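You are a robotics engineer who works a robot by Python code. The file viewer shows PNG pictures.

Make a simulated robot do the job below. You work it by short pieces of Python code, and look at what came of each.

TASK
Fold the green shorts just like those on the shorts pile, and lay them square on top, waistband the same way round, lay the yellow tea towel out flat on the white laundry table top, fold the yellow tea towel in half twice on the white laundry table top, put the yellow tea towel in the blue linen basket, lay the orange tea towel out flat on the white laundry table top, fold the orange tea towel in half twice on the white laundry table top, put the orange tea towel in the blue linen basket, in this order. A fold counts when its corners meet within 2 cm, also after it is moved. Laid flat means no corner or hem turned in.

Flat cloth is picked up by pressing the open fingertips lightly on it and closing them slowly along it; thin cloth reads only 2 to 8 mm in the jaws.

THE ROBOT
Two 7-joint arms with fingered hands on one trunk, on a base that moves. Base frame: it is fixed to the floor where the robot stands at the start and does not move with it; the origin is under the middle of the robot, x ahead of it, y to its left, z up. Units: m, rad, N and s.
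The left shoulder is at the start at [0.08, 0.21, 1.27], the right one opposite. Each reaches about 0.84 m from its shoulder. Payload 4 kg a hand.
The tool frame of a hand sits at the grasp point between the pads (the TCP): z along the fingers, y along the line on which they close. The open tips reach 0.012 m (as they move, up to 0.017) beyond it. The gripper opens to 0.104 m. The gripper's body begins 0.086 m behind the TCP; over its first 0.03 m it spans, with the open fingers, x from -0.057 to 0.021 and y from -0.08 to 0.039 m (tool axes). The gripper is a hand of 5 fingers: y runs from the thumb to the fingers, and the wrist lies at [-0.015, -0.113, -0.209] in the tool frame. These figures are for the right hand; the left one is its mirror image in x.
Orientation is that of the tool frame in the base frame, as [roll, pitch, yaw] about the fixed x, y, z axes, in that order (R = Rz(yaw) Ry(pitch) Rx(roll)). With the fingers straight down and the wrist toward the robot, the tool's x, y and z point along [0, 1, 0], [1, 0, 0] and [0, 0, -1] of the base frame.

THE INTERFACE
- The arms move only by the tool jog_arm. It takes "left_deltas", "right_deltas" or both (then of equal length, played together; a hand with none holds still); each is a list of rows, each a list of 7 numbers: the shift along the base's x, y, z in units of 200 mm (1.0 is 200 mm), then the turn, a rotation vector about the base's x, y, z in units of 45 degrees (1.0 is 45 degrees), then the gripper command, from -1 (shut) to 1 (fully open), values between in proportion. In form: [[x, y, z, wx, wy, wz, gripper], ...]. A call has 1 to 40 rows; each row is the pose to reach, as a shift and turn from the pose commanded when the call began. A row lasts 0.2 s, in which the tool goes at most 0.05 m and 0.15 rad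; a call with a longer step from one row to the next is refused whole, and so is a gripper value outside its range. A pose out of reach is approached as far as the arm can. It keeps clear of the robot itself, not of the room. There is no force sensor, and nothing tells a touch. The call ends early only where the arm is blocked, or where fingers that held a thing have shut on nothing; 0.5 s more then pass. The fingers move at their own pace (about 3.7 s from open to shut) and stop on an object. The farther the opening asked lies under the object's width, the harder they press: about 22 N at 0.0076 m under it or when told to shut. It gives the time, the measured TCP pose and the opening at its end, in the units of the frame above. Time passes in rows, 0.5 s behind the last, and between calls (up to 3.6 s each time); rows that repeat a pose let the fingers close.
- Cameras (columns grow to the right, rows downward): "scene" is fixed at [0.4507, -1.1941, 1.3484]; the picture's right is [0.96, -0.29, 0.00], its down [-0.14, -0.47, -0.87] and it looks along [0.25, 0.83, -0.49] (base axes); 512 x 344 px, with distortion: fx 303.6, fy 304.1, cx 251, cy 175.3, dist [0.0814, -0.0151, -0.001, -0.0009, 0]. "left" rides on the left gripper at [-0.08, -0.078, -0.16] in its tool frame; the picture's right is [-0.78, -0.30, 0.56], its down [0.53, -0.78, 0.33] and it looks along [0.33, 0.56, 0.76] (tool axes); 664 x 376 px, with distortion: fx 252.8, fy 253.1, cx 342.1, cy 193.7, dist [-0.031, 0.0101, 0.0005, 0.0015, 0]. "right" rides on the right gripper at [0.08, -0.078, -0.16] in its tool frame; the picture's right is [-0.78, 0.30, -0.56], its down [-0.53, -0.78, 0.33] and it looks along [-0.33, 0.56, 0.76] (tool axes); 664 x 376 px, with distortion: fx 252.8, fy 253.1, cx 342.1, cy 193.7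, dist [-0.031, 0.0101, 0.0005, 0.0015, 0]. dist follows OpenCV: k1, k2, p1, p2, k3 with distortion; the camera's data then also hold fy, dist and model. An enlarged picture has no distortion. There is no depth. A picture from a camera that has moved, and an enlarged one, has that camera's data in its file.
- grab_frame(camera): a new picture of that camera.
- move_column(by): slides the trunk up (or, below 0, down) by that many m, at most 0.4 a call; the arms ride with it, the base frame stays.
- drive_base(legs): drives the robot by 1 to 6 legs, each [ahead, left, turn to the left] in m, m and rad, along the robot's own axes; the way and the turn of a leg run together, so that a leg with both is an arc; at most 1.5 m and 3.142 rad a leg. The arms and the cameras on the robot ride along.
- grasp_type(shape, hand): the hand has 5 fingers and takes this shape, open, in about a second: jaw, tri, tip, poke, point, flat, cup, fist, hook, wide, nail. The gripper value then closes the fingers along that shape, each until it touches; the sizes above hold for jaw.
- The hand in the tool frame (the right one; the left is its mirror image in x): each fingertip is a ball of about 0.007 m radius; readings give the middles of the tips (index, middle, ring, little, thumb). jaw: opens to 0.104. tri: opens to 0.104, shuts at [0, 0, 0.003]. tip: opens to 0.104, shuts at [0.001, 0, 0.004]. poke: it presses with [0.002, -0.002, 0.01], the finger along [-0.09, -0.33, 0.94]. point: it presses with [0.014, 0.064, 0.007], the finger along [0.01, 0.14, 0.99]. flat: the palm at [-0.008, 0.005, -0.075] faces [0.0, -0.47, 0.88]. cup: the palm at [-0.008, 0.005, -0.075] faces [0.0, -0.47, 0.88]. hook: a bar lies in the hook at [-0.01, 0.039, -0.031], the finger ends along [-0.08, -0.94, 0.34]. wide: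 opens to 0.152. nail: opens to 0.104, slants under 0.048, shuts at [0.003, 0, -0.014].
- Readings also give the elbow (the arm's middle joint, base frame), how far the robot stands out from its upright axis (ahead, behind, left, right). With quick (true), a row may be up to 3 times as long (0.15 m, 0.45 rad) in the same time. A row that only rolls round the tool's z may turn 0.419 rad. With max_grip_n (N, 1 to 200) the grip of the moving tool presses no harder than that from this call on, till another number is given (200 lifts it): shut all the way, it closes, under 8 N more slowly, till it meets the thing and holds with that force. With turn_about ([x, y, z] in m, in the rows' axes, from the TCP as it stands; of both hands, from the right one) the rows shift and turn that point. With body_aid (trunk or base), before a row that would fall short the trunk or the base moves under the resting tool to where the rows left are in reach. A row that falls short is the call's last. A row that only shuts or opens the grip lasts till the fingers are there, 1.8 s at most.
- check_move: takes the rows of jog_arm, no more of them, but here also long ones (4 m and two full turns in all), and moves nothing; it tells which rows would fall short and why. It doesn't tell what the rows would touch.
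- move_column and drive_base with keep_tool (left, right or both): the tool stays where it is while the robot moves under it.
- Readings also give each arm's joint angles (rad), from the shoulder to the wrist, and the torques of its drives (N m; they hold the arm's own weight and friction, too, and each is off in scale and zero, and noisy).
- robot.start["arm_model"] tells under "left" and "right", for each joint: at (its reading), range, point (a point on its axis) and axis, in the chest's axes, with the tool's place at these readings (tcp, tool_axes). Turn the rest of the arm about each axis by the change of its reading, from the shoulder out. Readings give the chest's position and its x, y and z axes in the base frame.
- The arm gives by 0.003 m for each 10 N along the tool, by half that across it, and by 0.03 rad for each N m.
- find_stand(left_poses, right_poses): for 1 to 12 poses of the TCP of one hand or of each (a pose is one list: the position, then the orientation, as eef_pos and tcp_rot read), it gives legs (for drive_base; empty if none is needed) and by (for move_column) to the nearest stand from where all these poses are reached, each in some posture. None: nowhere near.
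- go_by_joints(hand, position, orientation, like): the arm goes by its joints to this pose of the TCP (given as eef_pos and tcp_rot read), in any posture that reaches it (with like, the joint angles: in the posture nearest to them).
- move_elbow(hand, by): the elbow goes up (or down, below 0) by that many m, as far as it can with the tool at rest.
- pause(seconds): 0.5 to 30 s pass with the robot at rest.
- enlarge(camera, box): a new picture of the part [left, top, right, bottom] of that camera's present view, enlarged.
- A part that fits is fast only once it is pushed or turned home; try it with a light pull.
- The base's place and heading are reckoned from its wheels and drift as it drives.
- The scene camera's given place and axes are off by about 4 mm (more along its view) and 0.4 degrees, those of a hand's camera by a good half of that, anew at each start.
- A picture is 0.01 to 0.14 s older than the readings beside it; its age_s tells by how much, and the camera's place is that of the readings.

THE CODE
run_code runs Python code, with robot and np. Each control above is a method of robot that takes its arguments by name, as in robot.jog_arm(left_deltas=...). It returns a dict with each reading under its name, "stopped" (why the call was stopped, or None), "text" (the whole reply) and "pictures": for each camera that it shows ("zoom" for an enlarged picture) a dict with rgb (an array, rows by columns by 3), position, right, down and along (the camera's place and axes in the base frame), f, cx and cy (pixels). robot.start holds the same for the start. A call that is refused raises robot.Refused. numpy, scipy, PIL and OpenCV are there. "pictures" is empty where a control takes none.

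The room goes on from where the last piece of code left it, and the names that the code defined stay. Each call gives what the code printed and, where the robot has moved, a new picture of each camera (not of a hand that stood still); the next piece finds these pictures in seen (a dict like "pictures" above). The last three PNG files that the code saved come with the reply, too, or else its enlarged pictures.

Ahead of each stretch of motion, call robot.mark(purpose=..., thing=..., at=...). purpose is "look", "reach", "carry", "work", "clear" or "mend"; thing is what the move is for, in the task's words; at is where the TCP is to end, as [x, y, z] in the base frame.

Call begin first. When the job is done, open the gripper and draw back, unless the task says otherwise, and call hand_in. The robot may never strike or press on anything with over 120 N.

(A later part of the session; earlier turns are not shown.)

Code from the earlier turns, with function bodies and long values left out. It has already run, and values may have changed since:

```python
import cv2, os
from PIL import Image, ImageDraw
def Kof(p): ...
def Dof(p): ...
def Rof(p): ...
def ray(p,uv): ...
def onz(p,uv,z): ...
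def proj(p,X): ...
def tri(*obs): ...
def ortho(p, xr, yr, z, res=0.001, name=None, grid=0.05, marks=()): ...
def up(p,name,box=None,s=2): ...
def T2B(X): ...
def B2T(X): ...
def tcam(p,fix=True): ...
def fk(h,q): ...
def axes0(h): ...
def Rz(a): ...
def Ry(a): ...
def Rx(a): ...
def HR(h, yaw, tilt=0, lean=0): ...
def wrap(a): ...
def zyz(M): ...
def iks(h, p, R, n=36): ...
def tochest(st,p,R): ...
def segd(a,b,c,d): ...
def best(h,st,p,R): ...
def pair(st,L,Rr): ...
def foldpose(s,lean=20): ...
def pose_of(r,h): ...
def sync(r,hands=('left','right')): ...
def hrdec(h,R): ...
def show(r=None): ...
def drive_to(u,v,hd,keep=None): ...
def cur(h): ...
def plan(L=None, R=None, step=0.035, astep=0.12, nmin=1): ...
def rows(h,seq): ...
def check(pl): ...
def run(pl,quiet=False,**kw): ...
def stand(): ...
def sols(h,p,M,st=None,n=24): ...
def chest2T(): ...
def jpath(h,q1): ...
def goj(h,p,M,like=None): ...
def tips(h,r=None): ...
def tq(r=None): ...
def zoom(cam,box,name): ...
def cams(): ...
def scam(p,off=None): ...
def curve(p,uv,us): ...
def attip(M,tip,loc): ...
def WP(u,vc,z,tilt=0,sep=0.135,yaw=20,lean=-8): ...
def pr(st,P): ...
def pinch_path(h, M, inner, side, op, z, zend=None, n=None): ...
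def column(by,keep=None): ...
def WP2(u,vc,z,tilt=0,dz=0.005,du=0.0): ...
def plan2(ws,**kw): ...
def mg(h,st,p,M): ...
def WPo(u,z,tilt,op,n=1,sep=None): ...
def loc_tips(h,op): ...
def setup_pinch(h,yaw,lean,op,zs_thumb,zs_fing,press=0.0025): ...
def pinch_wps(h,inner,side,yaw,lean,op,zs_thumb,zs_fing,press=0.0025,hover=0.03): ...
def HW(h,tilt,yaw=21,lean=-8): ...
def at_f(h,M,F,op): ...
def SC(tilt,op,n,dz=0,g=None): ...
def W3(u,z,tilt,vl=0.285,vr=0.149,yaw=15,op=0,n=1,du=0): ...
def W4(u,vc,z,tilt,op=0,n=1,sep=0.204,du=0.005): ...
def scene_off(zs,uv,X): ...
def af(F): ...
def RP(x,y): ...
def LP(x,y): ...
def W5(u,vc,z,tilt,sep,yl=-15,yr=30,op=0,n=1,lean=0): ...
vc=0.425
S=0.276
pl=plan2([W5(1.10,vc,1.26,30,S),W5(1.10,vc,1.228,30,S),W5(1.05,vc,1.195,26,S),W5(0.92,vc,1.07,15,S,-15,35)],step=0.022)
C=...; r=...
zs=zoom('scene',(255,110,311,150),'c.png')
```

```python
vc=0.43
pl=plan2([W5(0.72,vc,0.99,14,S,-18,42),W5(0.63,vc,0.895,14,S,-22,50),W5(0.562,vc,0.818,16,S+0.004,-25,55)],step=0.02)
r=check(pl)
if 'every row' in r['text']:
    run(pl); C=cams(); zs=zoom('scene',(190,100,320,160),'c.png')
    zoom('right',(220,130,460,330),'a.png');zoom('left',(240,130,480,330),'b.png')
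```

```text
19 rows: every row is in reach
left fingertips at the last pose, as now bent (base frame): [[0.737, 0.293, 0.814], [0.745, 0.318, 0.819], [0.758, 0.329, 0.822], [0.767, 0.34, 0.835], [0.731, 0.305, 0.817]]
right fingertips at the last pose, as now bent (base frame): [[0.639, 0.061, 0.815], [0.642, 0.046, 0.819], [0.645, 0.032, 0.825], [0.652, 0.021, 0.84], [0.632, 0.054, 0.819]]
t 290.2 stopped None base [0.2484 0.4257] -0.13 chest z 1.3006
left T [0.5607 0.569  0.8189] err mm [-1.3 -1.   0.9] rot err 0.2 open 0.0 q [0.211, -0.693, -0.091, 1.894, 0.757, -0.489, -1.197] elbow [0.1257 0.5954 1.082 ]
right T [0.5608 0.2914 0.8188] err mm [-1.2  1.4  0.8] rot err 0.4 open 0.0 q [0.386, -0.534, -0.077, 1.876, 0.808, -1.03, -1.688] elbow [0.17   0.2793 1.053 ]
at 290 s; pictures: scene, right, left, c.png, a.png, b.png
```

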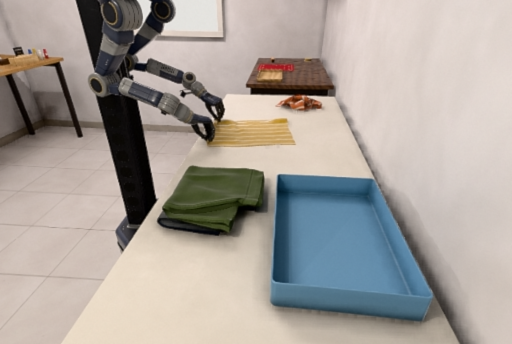

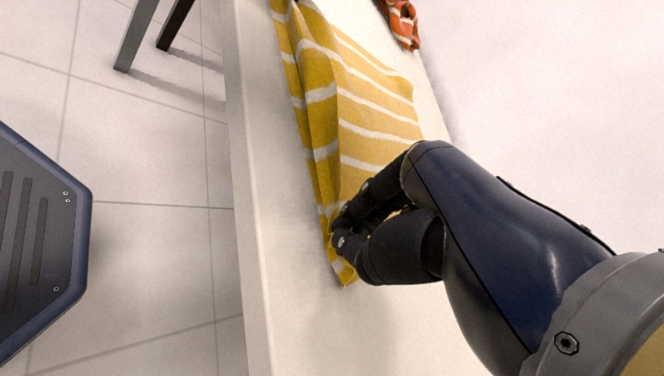

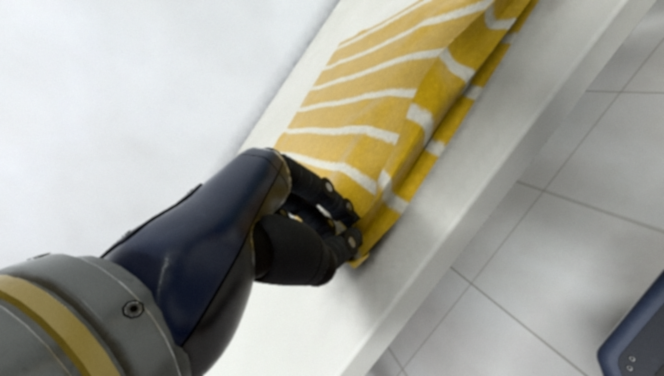

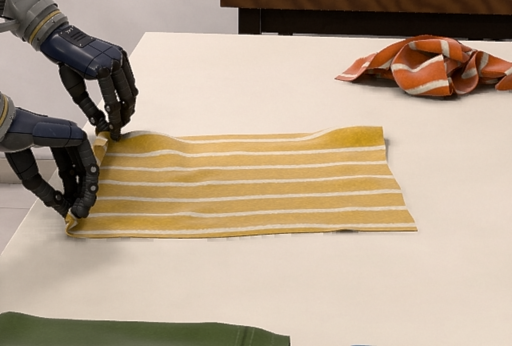

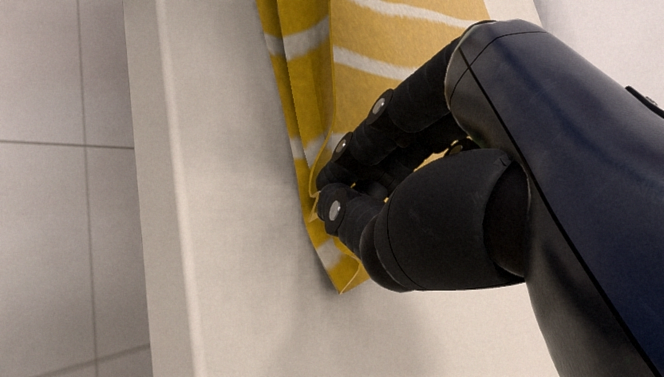

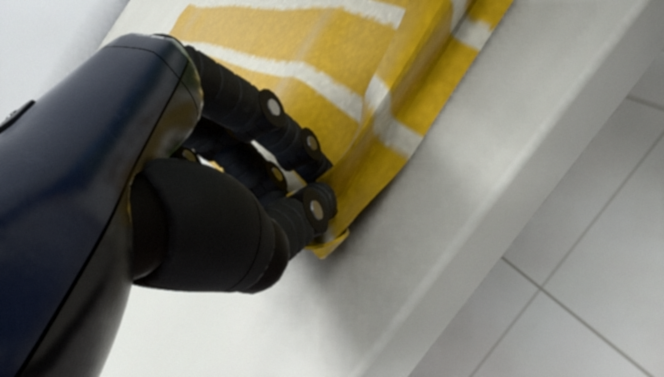

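```python
print('far R',onz(scam(zs),(417,230),0.803),'near belly',onz(scam(zs),(68,236),0.806), 'right cam belly',onz(C['right'],(345,288),0.808),onz(C['right'],(305,160),0.806),'table edge',onz(C['right'],(250,190),0.802))
im=zs['rgb'].copy()
for h in('left','right'):
    for q in proj(scam(zs),tips(h)): cv2.circle(im,tuple(int(round(x)) for x in q),2,(255,0,0),1)
Image.fromarray(im).resize((1024,692),Image.BICUBIC).save('c.png')
```

```text
far R [0.9575 0.3181 0.803 ] near belly [0.5713 0.2553 0.806 ] right cam belly [0.5712 0.2562 0.808 ] [0.555  0.3639 0.806 ] table edge [0.5019 0.3326 0.802 ]
at 290 s; pictures: c.png
```

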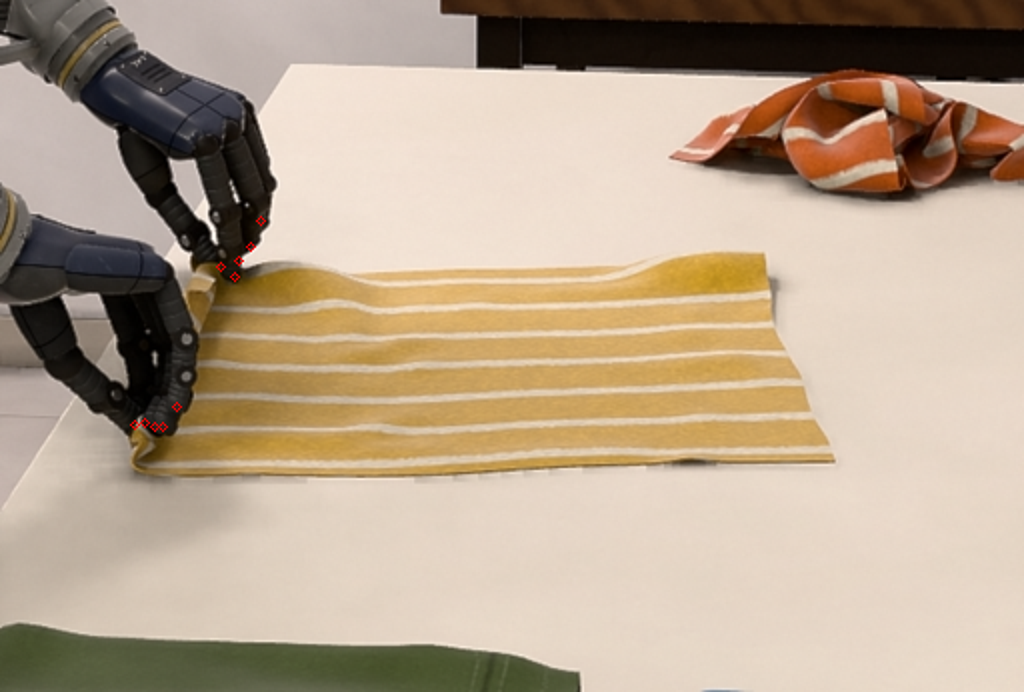

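```python
robot.mark(purpose='mend',thing='yellow tea towel',at=T2B([1.01,0.29,0.82]).tolist())
def W6(u,z,tilt,yl=-15,yr=35,dz=-0.024,du=0,S=0.279,op=0,n=1,vc=0.43):
    A,B=W5(u,vc,z,tilt,S,yl,yr,op,n); A[0][2]+=dz; A[0][0]+=du; return A,B
pl=plan2([W6(0.60,0.90,14,-20,48,-0.012),W6(0.66,1.06,14,dz=-0.022),W6(0.69,1.21,18)],step=0.025)
r=check(pl)
if 'every row' in r['text']:
    run(pl); column(0.09); r=drive_to(0.125,0.43,0)
    C=cams(); zs=zoom('scene',(150,0,320,170),'c.png')
```

```text
18 rows: every row is in reach
left fingertips at the last pose, as now bent (base frame): [[0.861, 0.246, 1.183], [0.863, 0.269, 1.186], [0.873, 0.283, 1.189], [0.88, 0.296, 1.202], [0.852, 0.256, 1.186]]
right fingertips at the last pose, as now bent (base frame): [[0.759, 0.01, 1.208], [0.757, -0.006, 1.211], [0.755, -0.021, 1.216], [0.757, -0.034, 1.23], [0.75, 0.005, 1.211]]
t 294.5 stopped None base [0.2484 0.4257] -0.13 chest z 1.3
left T [0.6901 0.5686 1.1859] err mm [ 0.1 -0.9 -0.1] rot err 0.6 open 0.0 q [0.346, 0.752, -0.485, 2.32, 0.36, -1.977, 0.229] elbow [0.5056 0.7106 1.069 ]
right T [0.6909 0.2907 1.2094] err mm [ 0.9  0.2 -0.6] rot err 0.4 open 0.0 q [0.354, 0.871, -0.344, 2.222, 0.691, -2.0, -0.031] elbow [0.5293 0.1359 1.092 ]
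t 296.3 stopped None base [0.2484 0.4257] -0.13 chest z 1.3903
left T [0.6902 0.5689 1.2753] err mm [0. 0. 0.] rot err 0.0 open 0.0 q [0.353, 0.75, -0.494, 2.32, 0.361, -1.97, 0.23] elbow [0.5039 0.712  1.159 ]
right T [0.6906 0.2916 1.2996] err mm [0. 0. 0.] rot err 0.0 open 0.0 q [0.356, 0.871, -0.349, 2.224, 0.693, -1.997, -0.028] elbow [0.5287 0.1347 1.183 ]
t 298.2 stopped None base [0.1218 0.4283] 0.04 chest z 1.3903
left T [0.5629 0.5747 1.2764] err mm [0. 0. 0.] rot err 0.0 open 0.0 q [0.353, 0.752, -0.494, 2.32, 0.361, -1.97, 0.232] elbow [0.3792 0.7177 1.159 ]
right T [0.564  0.297  1.3005] err mm [0. 0. 0.] rot err 0.0 open 0.0 q [0.356, 0.871, -0.347, 2.222, 0.695, -1.997, -0.028] elbow [0.405  0.1407 1.183 ]
at 299 s; pictures: scene, right, left, c.png
```

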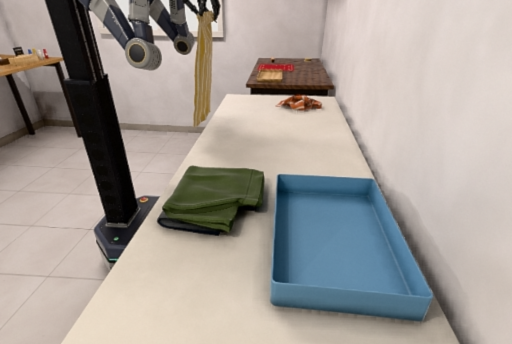

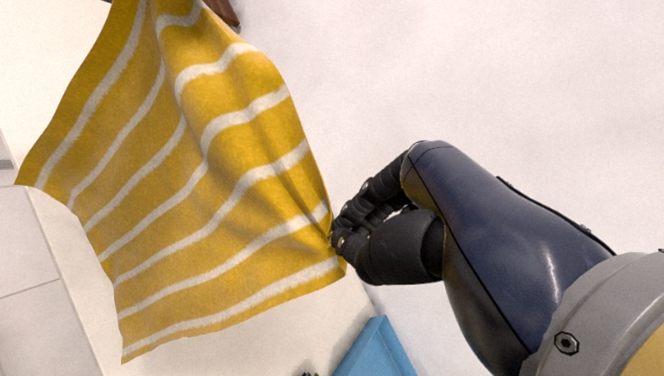

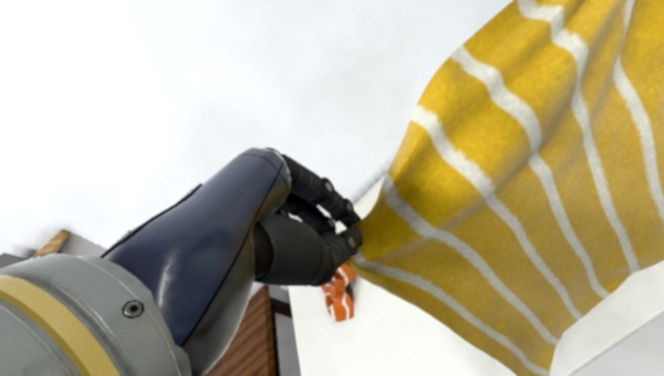

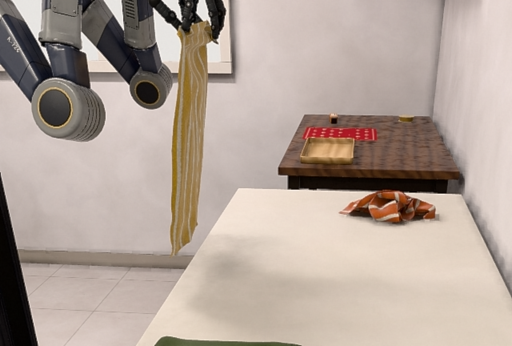

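```python
SOFF=np.array([0.002,-0.012,0])
print('BR',tri((C['right'],(121,364)),(scam(zs),(174,254))))
for nm,a,b in [('s2',(70,205),(557,343)),('s3',(84,231),(580,317)),('s4',(99,259),(607,294)),('s5',(114,283),(636,270)),('s1',(38,187),(548,374)),('top s3',(250,48),(418,112)),('top s4',(286,89),(457,53)),('top s5',(306,145),(520,3))]:
    print(nm,tri((C['right'],a),(C['left'],b)))
print(tips('left')[4],tips('right')[4])
```

```text
BR (array([0.5122, 0.27  , 0.8908]), [0.0026, 0.0026])
s2 (array([0.5292, 0.5248, 0.8853]), [0.002, 0.002])
s3 (array([0.533 , 0.4761, 0.8905]), [0.0004, 0.0004])
s4 (array([0.5366, 0.4272, 0.8851]), [0.0002, 0.0002])
s5 (array([0.5368, 0.3813, 0.8978]), [0.0009, 0.0009])
s1 (array([0.5083, 0.5653, 0.8787]), [0.0002, 0.0002])
top s3 (array([0.5787, 0.4736, 1.3008]), [0.0011, 0.0011])
top s4 (array([0.5865, 0.4285, 1.3071]), [0.0025, 0.0025])
top s5 (array([0.5858, 0.3791, 1.2989]), [0.0027, 0.0027])
[0.5617 0.5671 1.2767] [0.565  0.2994 1.3007]
at 299 s; pictures: none, as the robot has not moved
```

```python
column(-0.07)
pl=plan2([W6(0.585,1.225,16),W6(0.63,1.19,14,-13,30),W6(0.72,1.11,10,-10,22),W6(0.785,1.048,8,-8,15)],step=0.02)
r=check(pl)
if 'every row' in r['text']:
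    run(pl); r=drive_to(0.39,0.43,0,keep='both'); column(-0.05)
    C=cams(); zs=zoom('scene',(190,50,330,160),'c.png')
    ortho(C['right'],(0.48,0.9),(0.2,0.7),0.803,res=0.0007,name='a.png')
```

```text
t 304.4 stopped None base [0.122  0.4283] 0.04 chest z 1.3204
left T [0.5646 0.5742 1.2062] err mm [0. 0. 0.] rot err 0.0 open 0.0 q [0.347, 0.75, -0.489, 2.323, 0.361, -1.974, 0.232] elbow [0.3796 0.7168 1.089 ]
right T [0.5655 0.2977 1.2304] err mm [0. 0. 0.] rot err 0.0 open 0.0 q [0.353, 0.873, -0.347, 2.225, 0.693, -2.002, -0.024] elbow [0.4059 0.1411 1.113 ]
17 rows: every row is in reach
left fingertips at the last pose, as now bent (base frame): [[0.95, 0.212, 1.02], [0.95, 0.234, 1.022], [0.958, 0.249, 1.025], [0.965, 0.263, 1.037], [0.94, 0.22, 1.024]]
right fingertips at the last pose, as now bent (base frame): [[0.848, -0.031, 1.045], [0.84, -0.045, 1.046], [0.834, -0.059, 1.049], [0.832, -0.074, 1.062], [0.837, -0.031, 1.048]]
t 308.5 stopped None base [0.122  0.4283] 0.04 chest z 1.3201
left T [0.7848 0.5692 1.0222] err mm [-0.2 -0.3 -1.8] rot err 0.3 open 0.0 q [0.22, 0.745, -0.524, 1.299, 0.222, -1.175, 0.175] elbow [0.3869 0.6939 1.088 ]
right T [0.7842 0.2912 1.0464] err mm [-0.8  0.7 -1.6] rot err 0.4 open 0.0 q [0.272, 0.801, -0.538, 1.312, 0.36, -1.222, 0.028] elbow [0.3968 0.1579 1.099 ]
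t 314.6 stopped None base [0.3956 0.4362] -0.13 chest z 1.3205
left T [0.7873 0.5706 1.0234] err mm [0. 0. 0.] rot err 0.0 open 0.0 q [0.396, -0.14, -0.599, 2.304, -0.108, -1.398, -0.01] elbow [0.4162 0.6335 1.026 ]
right T [0.7867 0.2919 1.0475] err mm [0. 0. 0.] rot err 0.0 open 0.0 q [0.515, -0.028, -0.627, 2.344, 0.07, -1.546, -0.141] elbow [0.4479 0.2278 1.021 ]
t 315.9 stopped None base [0.3955 0.4362] -0.13 chest z 1.2704
left T [0.7874 0.5702 0.9734] err mm [0. 0. 0.] rot err 0.0 open 0.0 q [0.394, -0.14, -0.6, 2.304, -0.112, -1.4, -0.007] elbow [0.4162 0.6335 0.976 ]
right T [0.7863 0.2921 0.9974] err mm [0. 0. 0.] rot err 0.0 open 0.0 q [0.473, -0.028, -0.583, 2.346, 0.075, -1.548, -0.143] elbow [0.4474 0.2264 0.971 ]
at 316 s; pictures: scene, right, left, c.png, a.png
```

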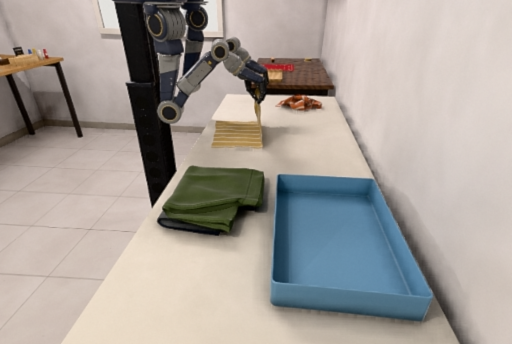

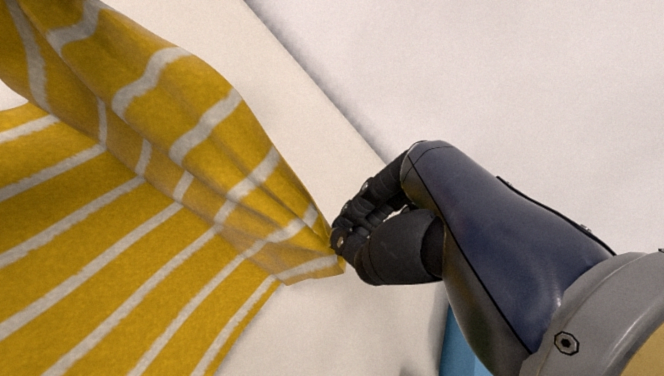

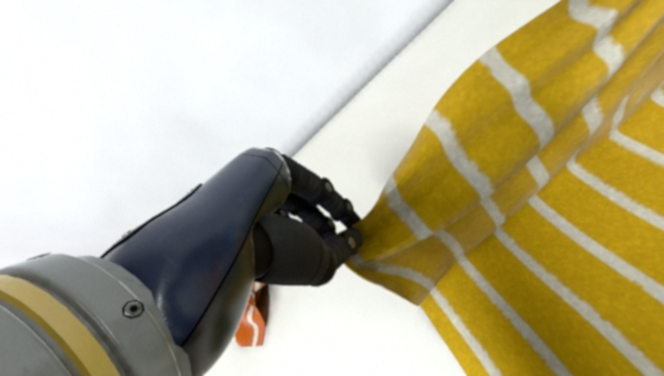

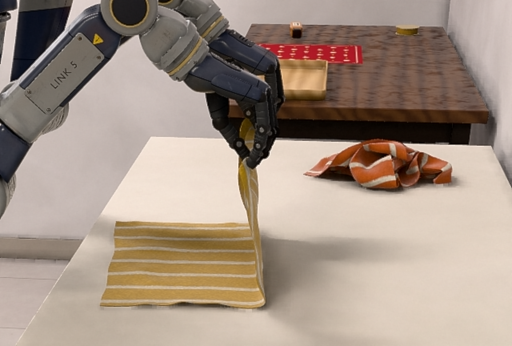

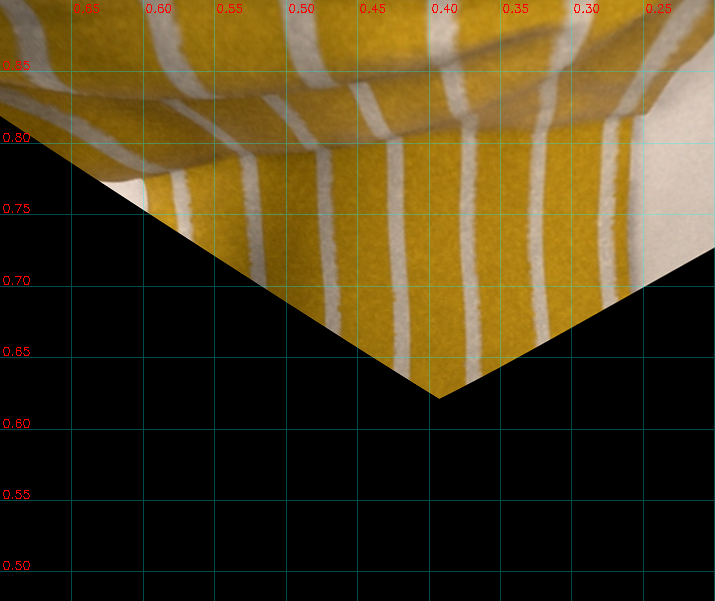

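```python
k=dict(S=0.288,vc=0.428)
pl=plan2([W6(0.85,0.985,4,-6,10,**k),W6(0.94,0.905,-6,-3,2,**k),W6(1.005,0.845,-15,0,-8,dz=-0.02,du=-0.005,**k),W6(1.035,0.817,-20,0,-10,dz=0,du=-0.025,**k)],step=0.02)
r=check(pl)
if 'every row' in r['text']:
    run(pl); C=cams(); zs=zoom('scene',(200,95,330,165),'c.png')
    zoom('right',(200,130,460,330),'a.png');zoom('left',(240,130,500,330),'b.png')
```

```text
19 rows: every row is in reach
left fingertips at the last pose, as now bent (base frame): [[1.158, 0.13, 0.807], [1.157, 0.151, 0.814], [1.164, 0.167, 0.816], [1.175, 0.179, 0.827], [1.15, 0.136, 0.817]]
right fingertips at the last pose, as now bent (base frame): [[1.074, -0.138, 0.808], [1.063, -0.146, 0.813], [1.052, -0.158, 0.818], [1.049, -0.174, 0.83], [1.067, -0.134, 0.817]]
t 320.4 stopped None base [0.3955 0.4362] -0.13 chest z 1.2702
left T [1.0097 0.5701 0.8178] err mm [-0.3 -1.9  0.8] rot err 0.5 open 0.0 q [0.066, 0.829, -0.492, 0.738, 0.281, -1.213, 0.267] elbow [0.6819 0.6689 1.055 ]
right T [1.0353 0.2874 0.8189] err mm [0.3 3.4 1.9] rot err 0.4 open 0.0 q [0.01, 0.951, -0.499, 0.525, 0.225, -1.173, 0.435] elbow [0.7083 0.2133 1.082 ]
at 320 s; pictures: scene, right, left, c.png, a.png, b.png
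```

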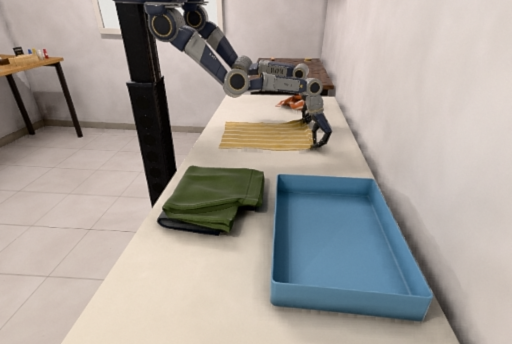

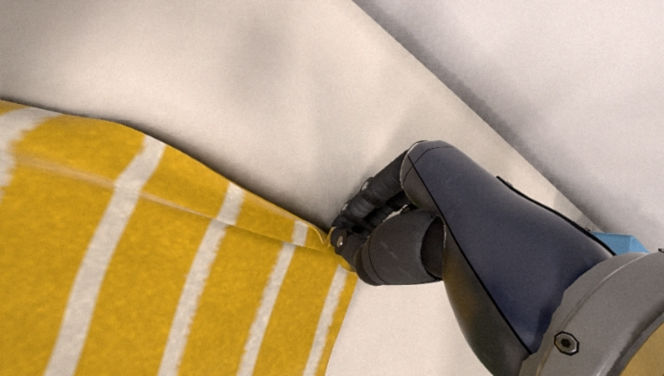

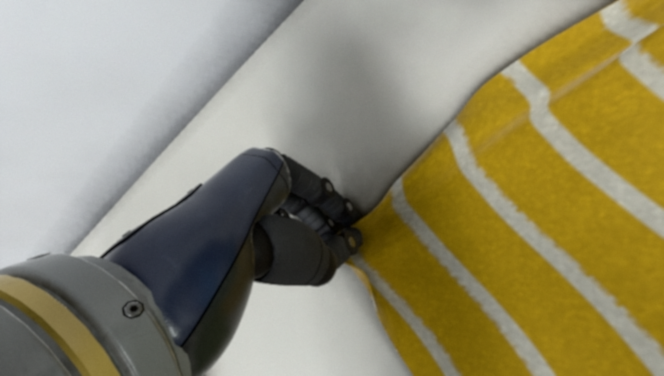

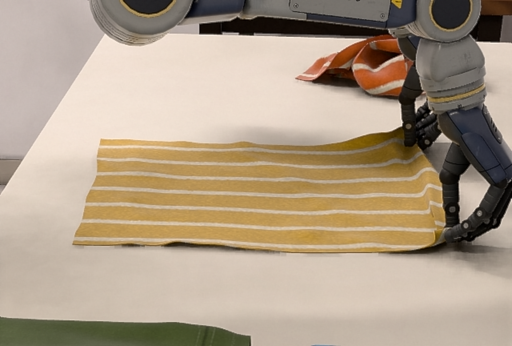

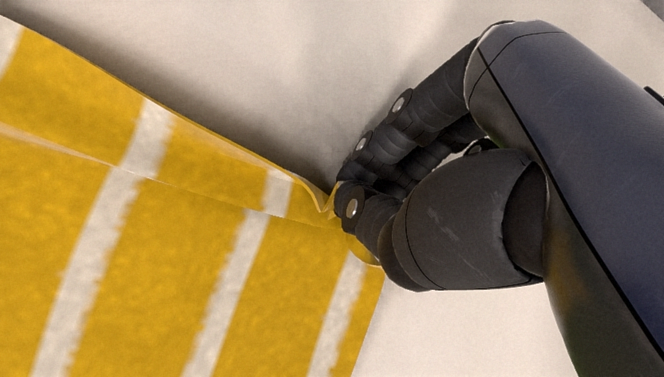

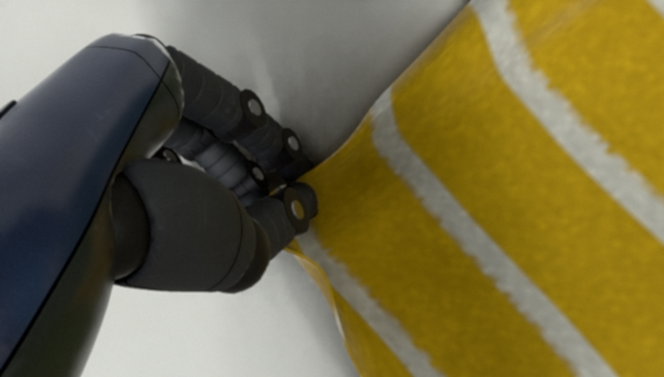

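```python
robot.mark(purpose='clear',thing='yellow tea towel',at=T2B([0.98,0.24,0.95]).tolist())
k=dict(vc=0.428,dz=0,du=-0.025)
pl=plan2([W6(1.043,0.819,-10,0,-10,S=0.288,op=0.026,n=5,**k),W6(1.065,0.822,-6,0,-10,S=0.30,op=0.026,n=2,**k),W6(1.06,0.87,0,-3,0,S=0.32,op=0.03,**k),W6(0.96,0.96,-5,-12,12,S=0.36,op=0.035,**k)],step=0.03)
r=check(pl)
if 'every row' in r['text']:
    run(pl); C=cams(); zs=zoom('scene',(205,100,330,165),'c.png')
    ortho(C['right'],(0.55,1.15),(0.18,0.68),0.803,res=0.0007,name='a.png');ortho(C['left'],(0.55,1.15),(0.18,0.68),0.803,res=0.0007,name='b.png')
```

```text
14 rows: every row is in reach
left fingertips at the last pose, as now bent (base frame): [[1.101, 0.189, 0.953], [1.104, 0.212, 0.958], [1.113, 0.225, 0.959], [1.124, 0.238, 0.971], [1.093, 0.198, 0.96]]
right fingertips at the last pose, as now bent (base frame): [[0.994, -0.138, 0.954], [0.985, -0.15, 0.957], [0.979, -0.165, 0.96], [0.979, -0.182, 0.971], [0.984, -0.137, 0.96]]
t 323.6 stopped None base [0.3955 0.4362] -0.13 chest z 1.2709
left T [0.934  0.6089 0.9596] err mm [-1.   0.9 -0.4] rot err 0.1 open 0.0336 q [0.396, 0.557, -0.531, 1.642, 0.319, -1.548, 0.031] elbow [0.6029 0.7108 1.007 ]
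right T [0.9604 0.2474 0.9599] err mm [ 0.4 -0.6 -0.1] rot err 0.6 open 0.0352 q [0.431, 0.635, -0.565, 1.538, 0.367, -1.497, 0.023] elbow [0.6198 0.1474 1.02  ]
at 324 s; pictures: scene, right, left, c.png, a.png, b.png
```

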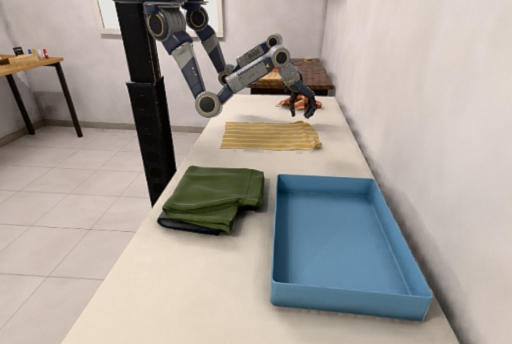

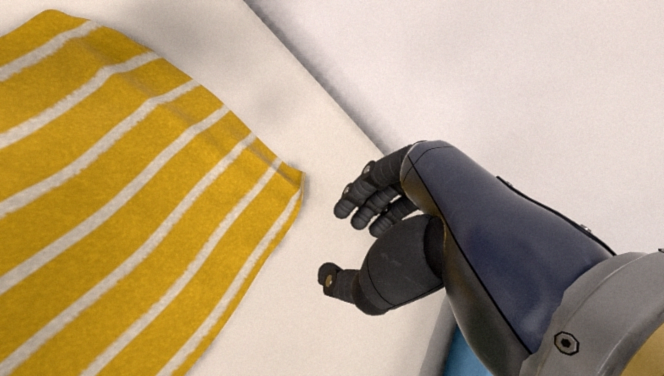

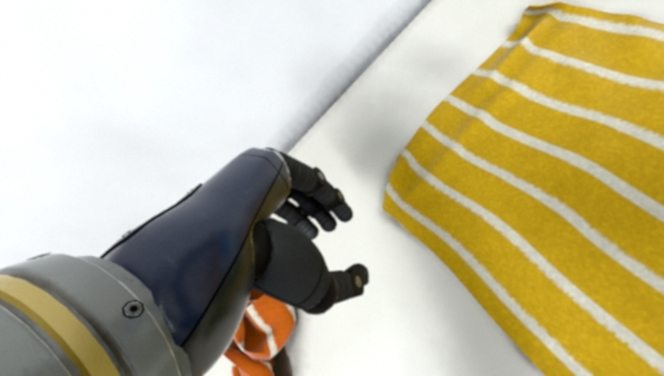

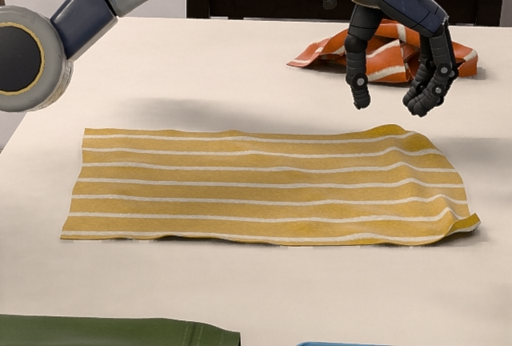

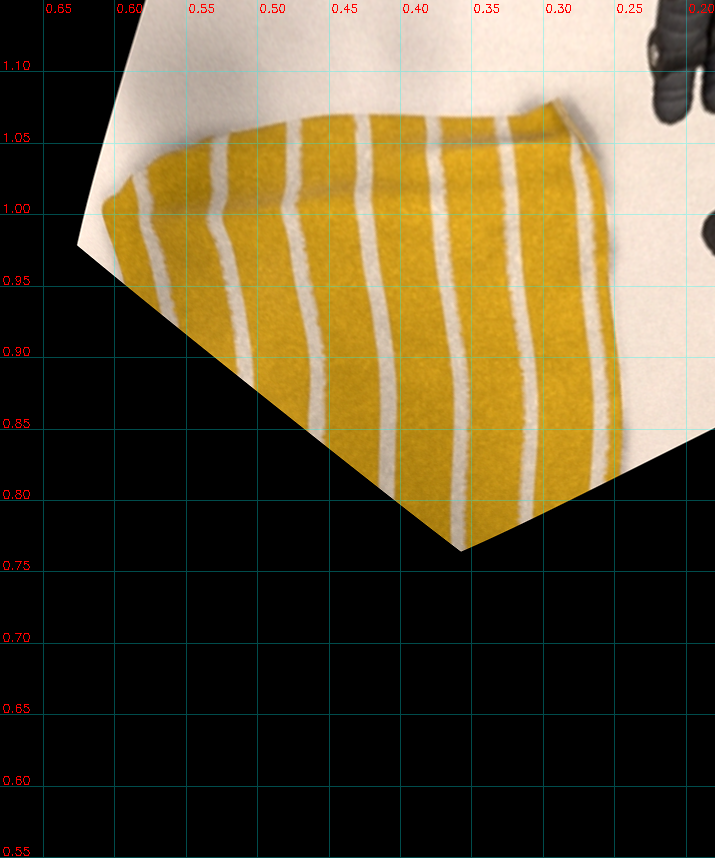

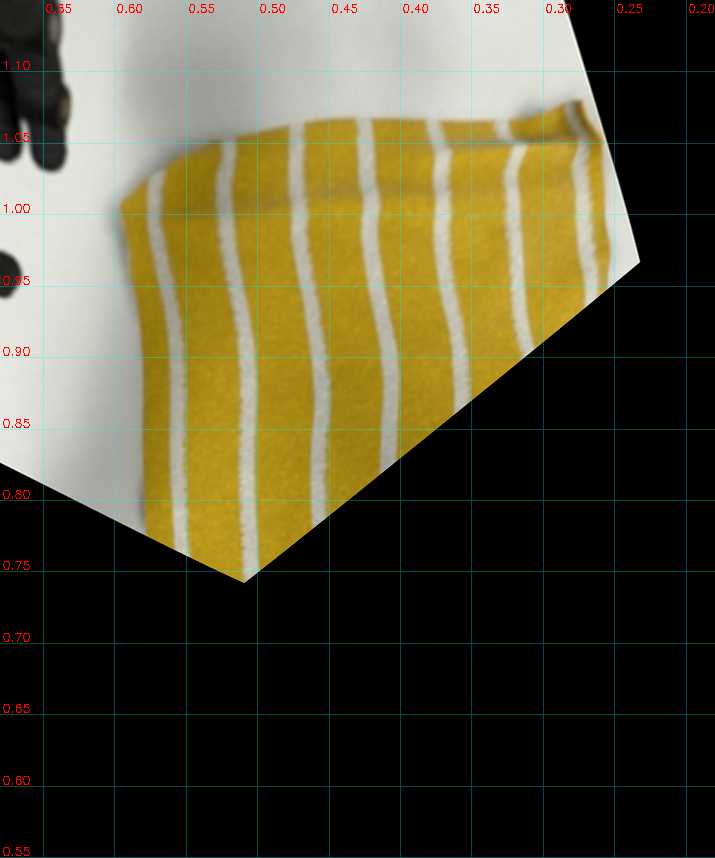

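```python
zr=zoom('right',(250,140,340,220),'a.png');zl=zoom('left',(355,120,475,240),'b.png');zs=zoom('scene',(285,112,333,156),'c.png')
```

```text
at 324 s; pictures: a.png, b.png, c.png
```

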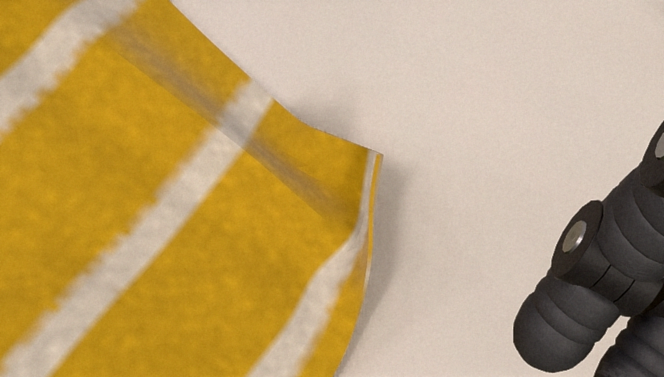

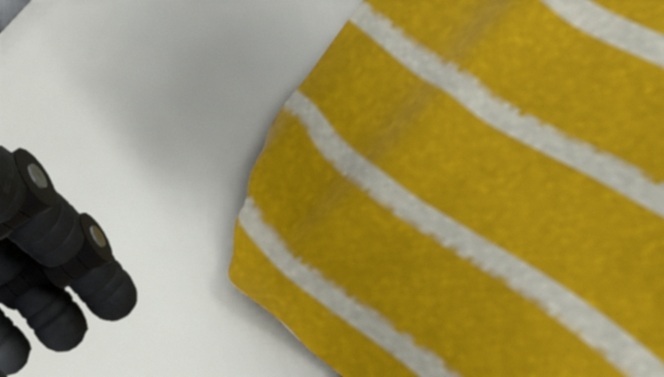

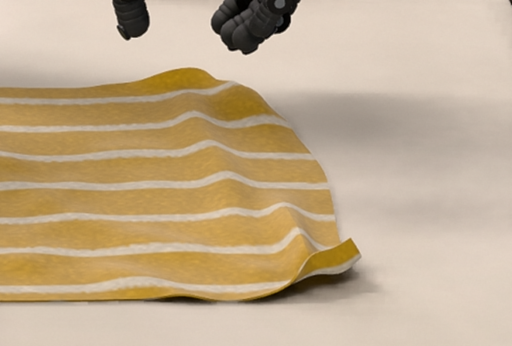

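```python
robot.mark(purpose='mend',thing='yellow tea towel',at=T2B([1.015,0.555,0.812]).tolist())
w=pinch_wps('left',(1.009,0.547),-1,38,0,0.036,0.8045,0.802,press=0.0015,hover=0.04)
RA=([0.98,0.27,0.93],HR('right',25,0,0),0.035)
pl=plan(L=w,R=[RA]*len(w))
r=check(pl)
if 'every row' in r['text']:
    run(pl); tq()
    p,M,_=cur('left')
    run(plan(L=[(p+[-0.012,-0.01,0.045],HR('left',38,25,0),0)],step=0.02)); C=cams()
    zoom('left',(270,170,430,310),'a.png');zs=zoom('scene',(280,100,333,150),'c.png')
```

```text
21 rows: every row is in reach
left fingertips at the last pose, as now bent (base frame): [[1.176, 0.123, 0.807], [1.172, 0.139, 0.807], [1.168, 0.156, 0.811], [1.166, 0.171, 0.823], [1.127, 0.116, 0.809]]
right fingertips at the last pose, as now bent (base frame): [[1.033, -0.119, 0.926], [1.033, -0.136, 0.926], [1.035, -0.153, 0.93], [1.036, -0.168, 0.942], [0.984, -0.128, 0.927]]
t 328.9 stopped None base [0.3955 0.4362] -0.13 chest z 1.2706
left T [1.0178 0.5531 0.8125] err mm [ 0.5 -0.4  0.6] rot err 0.3 open 0.0 q [-0.079, 0.703, -0.545, 0.855, -0.262, -1.251, 1.267] elbow [0.6553 0.6416 1.031 ]
right T [0.9805 0.2696 0.9302] err mm [ 0.5 -0.4  0.2] rot err 0.3 open 0.0352 q [0.428, 0.613, -0.581, 1.429, 0.49, -1.311, -0.23] elbow [0.6145 0.1496 1.016 ]
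   left tq [0.58, 12.07, 0.6, 4.47, -0.73, 0.04, -0.01] tips z [0.8002 0.8013 0.8056 0.8184 0.801 ] local [ 0.006   0.0052  0.0055  0.0042 -0.0082  0.0046]
   right tq [-0.36, 10.89, 1.86, 5.98, 0.16, 0.82, 0.01] tips z [0.9189 0.9193 0.9231 0.9354 0.9202] local [ 0.0244  0.0042  0.0239  0.0038 -0.0251  0.0031]
t 330.3 stopped None base [0.3955 0.4362] -0.13 chest z 1.2706
left T [1.0053 0.5434 0.8565] err mm [ 0.  -0.1 -0.4] rot err 0.3 open 0.0 q [-0.117, 0.564, -0.726, 1.028, -0.73, -1.361, 1.564] elbow [0.6217 0.6418 1.009 ]
right T [0.9805 0.2696 0.9302] err mm [ 0.5 -0.4  0.2] rot err 0.3 open 0.0352 q [0.428, 0.613, -0.581, 1.429, 0.49, -1.311, -0.23] elbow [0.6145 0.1496 1.016 ]
at 330 s; pictures: scene, right, left, a.png, c.png
```

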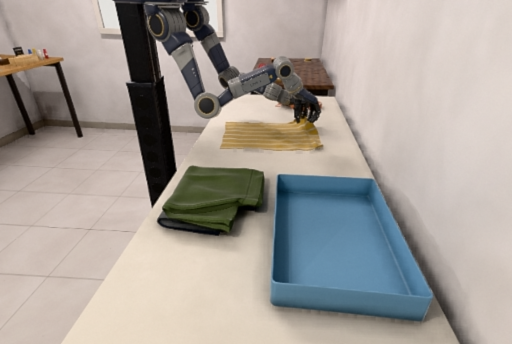

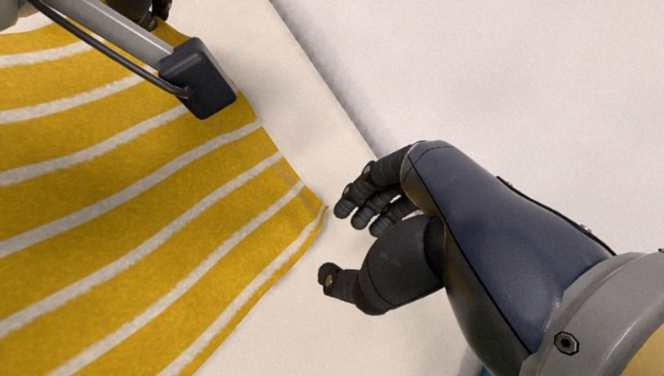

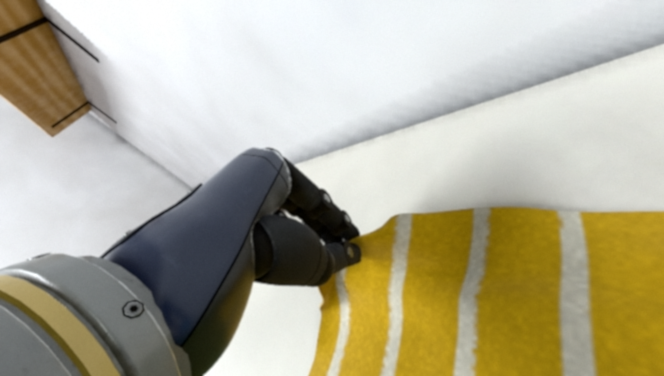

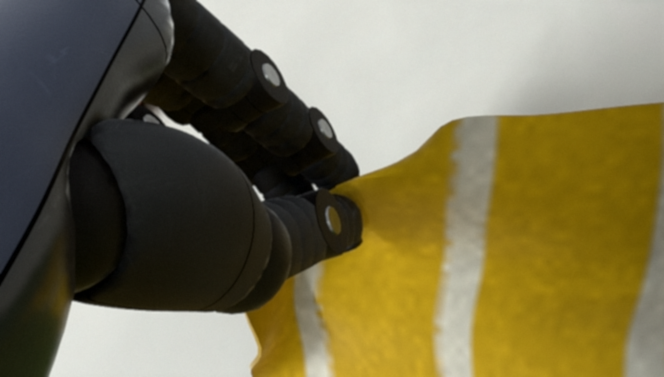

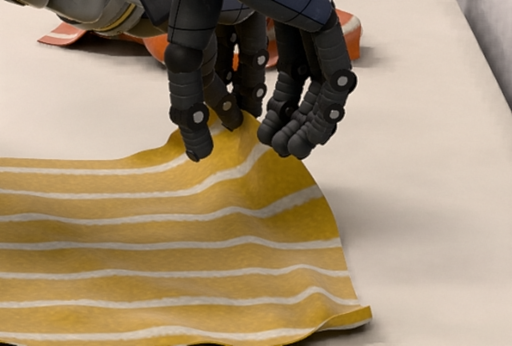

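```python
c=cams()
for k in c: print(k, c[k]['rgb'].shape)
from PIL import Image
Image.fromarray(c['left']['rgb']).resize((1328,752),Image.LANCZOS).save('a.png')
Image.fromarray(c['right']['rgb']).resize((1328,752),Image.LANCZOS).save('b.png')
Image.fromarray(c['scene']['rgb']).resize((1536,1032),Image.LANCZOS).save('c.png')
print(cur('left'),cur('right'))
print(tips('left'))
```

```text
left (376, 664, 3)
right (376, 664, 3)
scene (344, 512, 3)
(array([1.0053, 0.5435, 0.8569]), array([[-0.6157,  0.7142,  0.333 ],
       [ 0.788 ,  0.558 ,  0.2602],
       [-0.    ,  0.4226, -0.9063]]), 0.0) (array([0.98, 0.27, 0.93]), array([[-0.4226,  0.9063,  0.    ],
       [ 0.9063,  0.4226,  0.    ],
       [ 0.    ,  0.    , -1.    ]]), 0.035)
[[1.0144 0.544  0.8543]
 [1.0031 0.5558 0.8552]
 [0.9882 0.565  0.8565]
 [0.9756 0.5751 0.869 ]
 [1.001  0.5401 0.849 ]]
at 330 s; pictures: a.png, b.png, c.png
```

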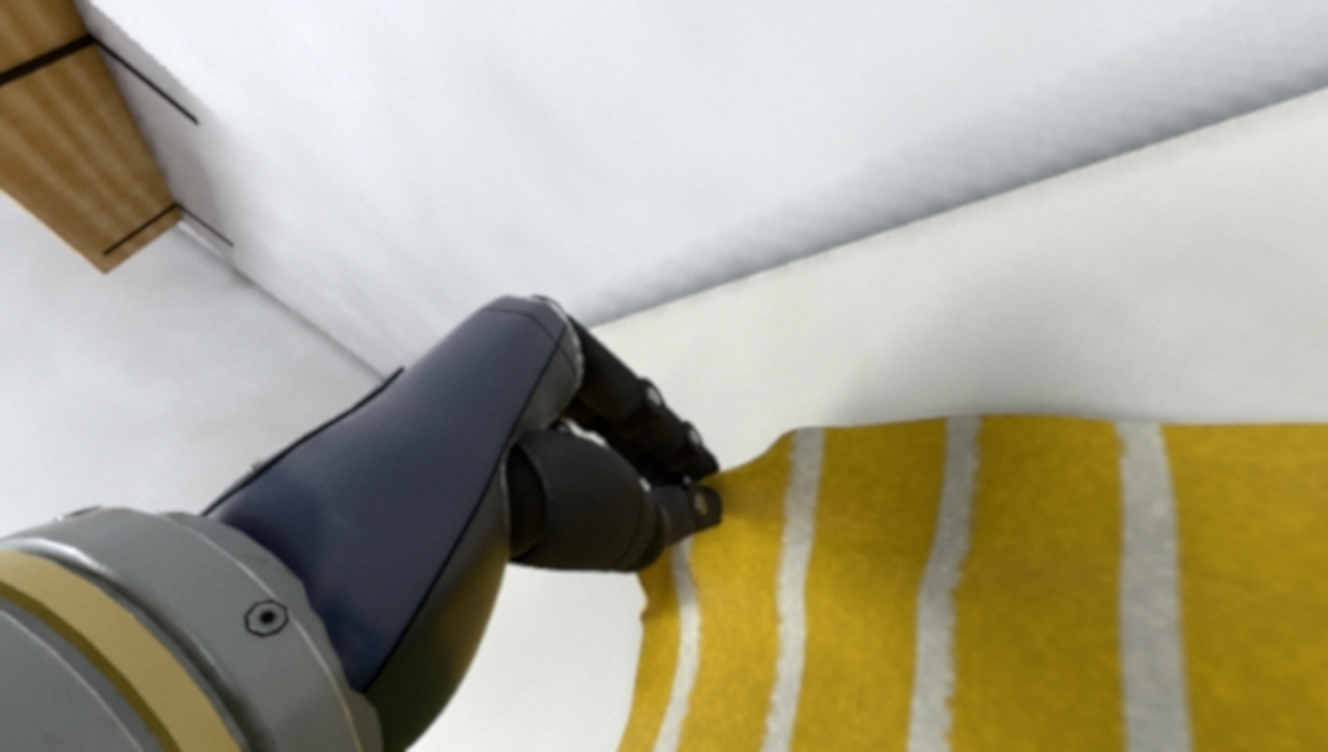

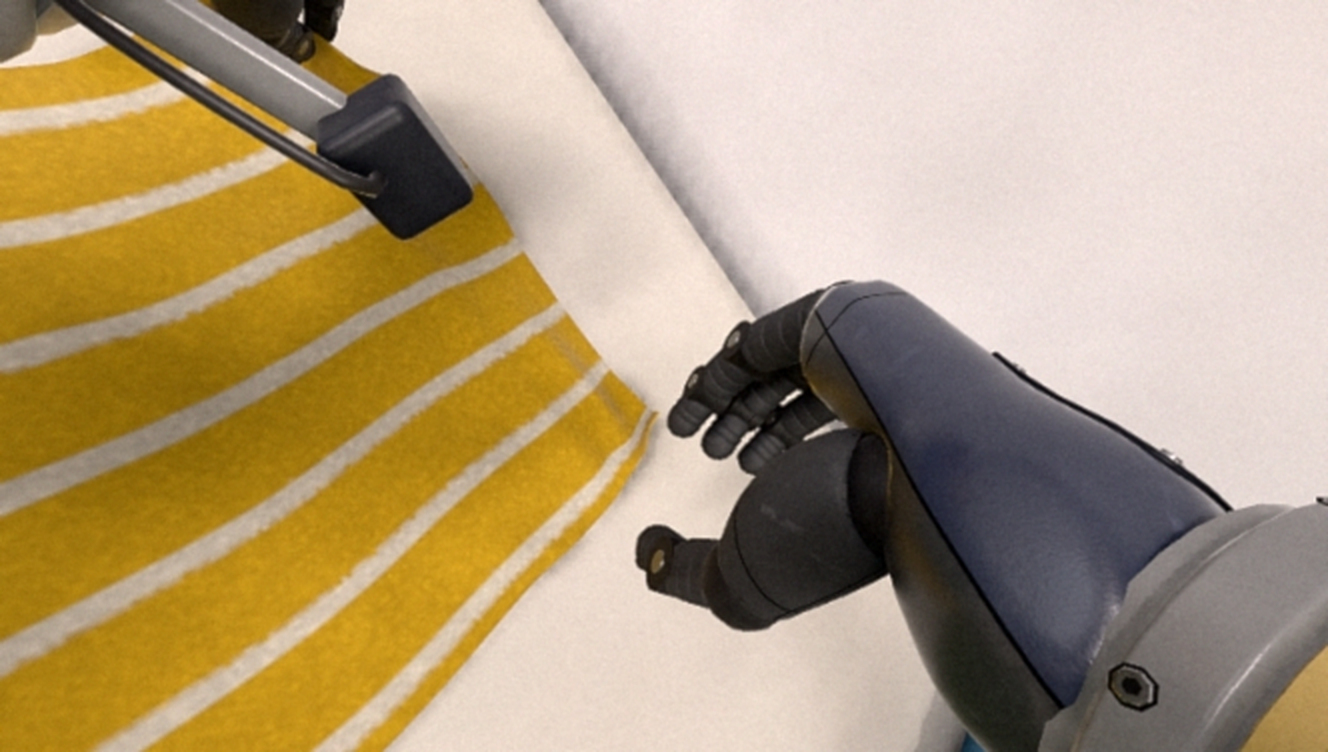

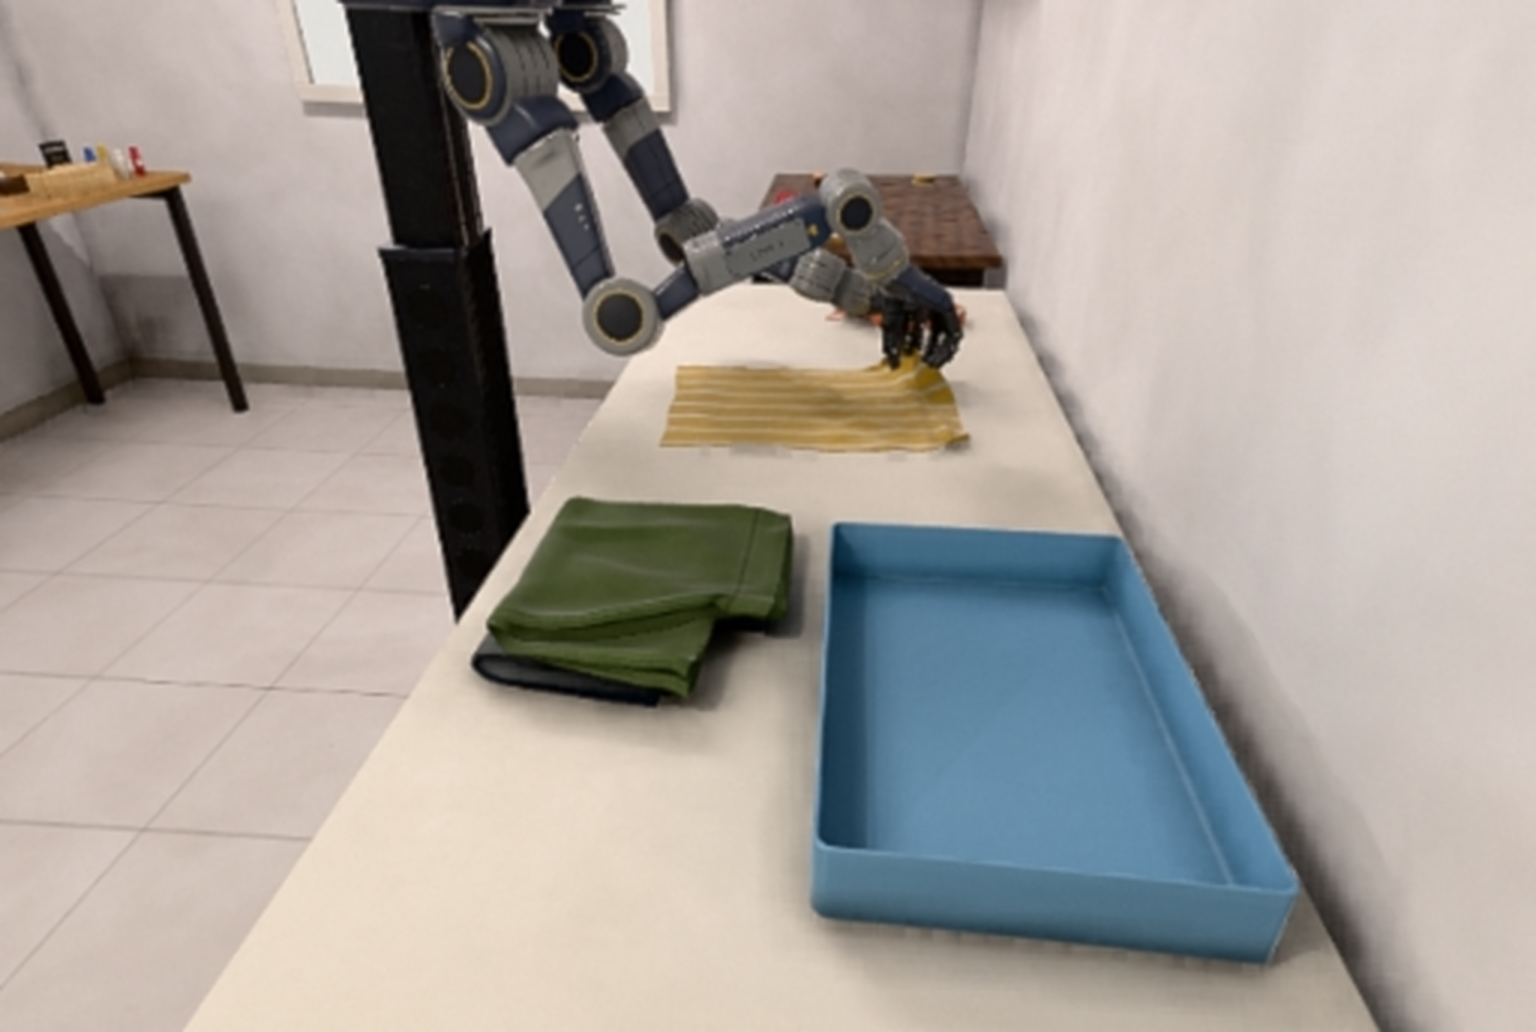

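```python
za=zoom('left',(280,190,440,330),'a.png')
zb=zoom('right',(90,0,230,70),'b.png')
zc=zoom('scene',(270,95,340,155),'c.png')
```

```text
at 330 s; pictures: a.png, b.png, c.png
```

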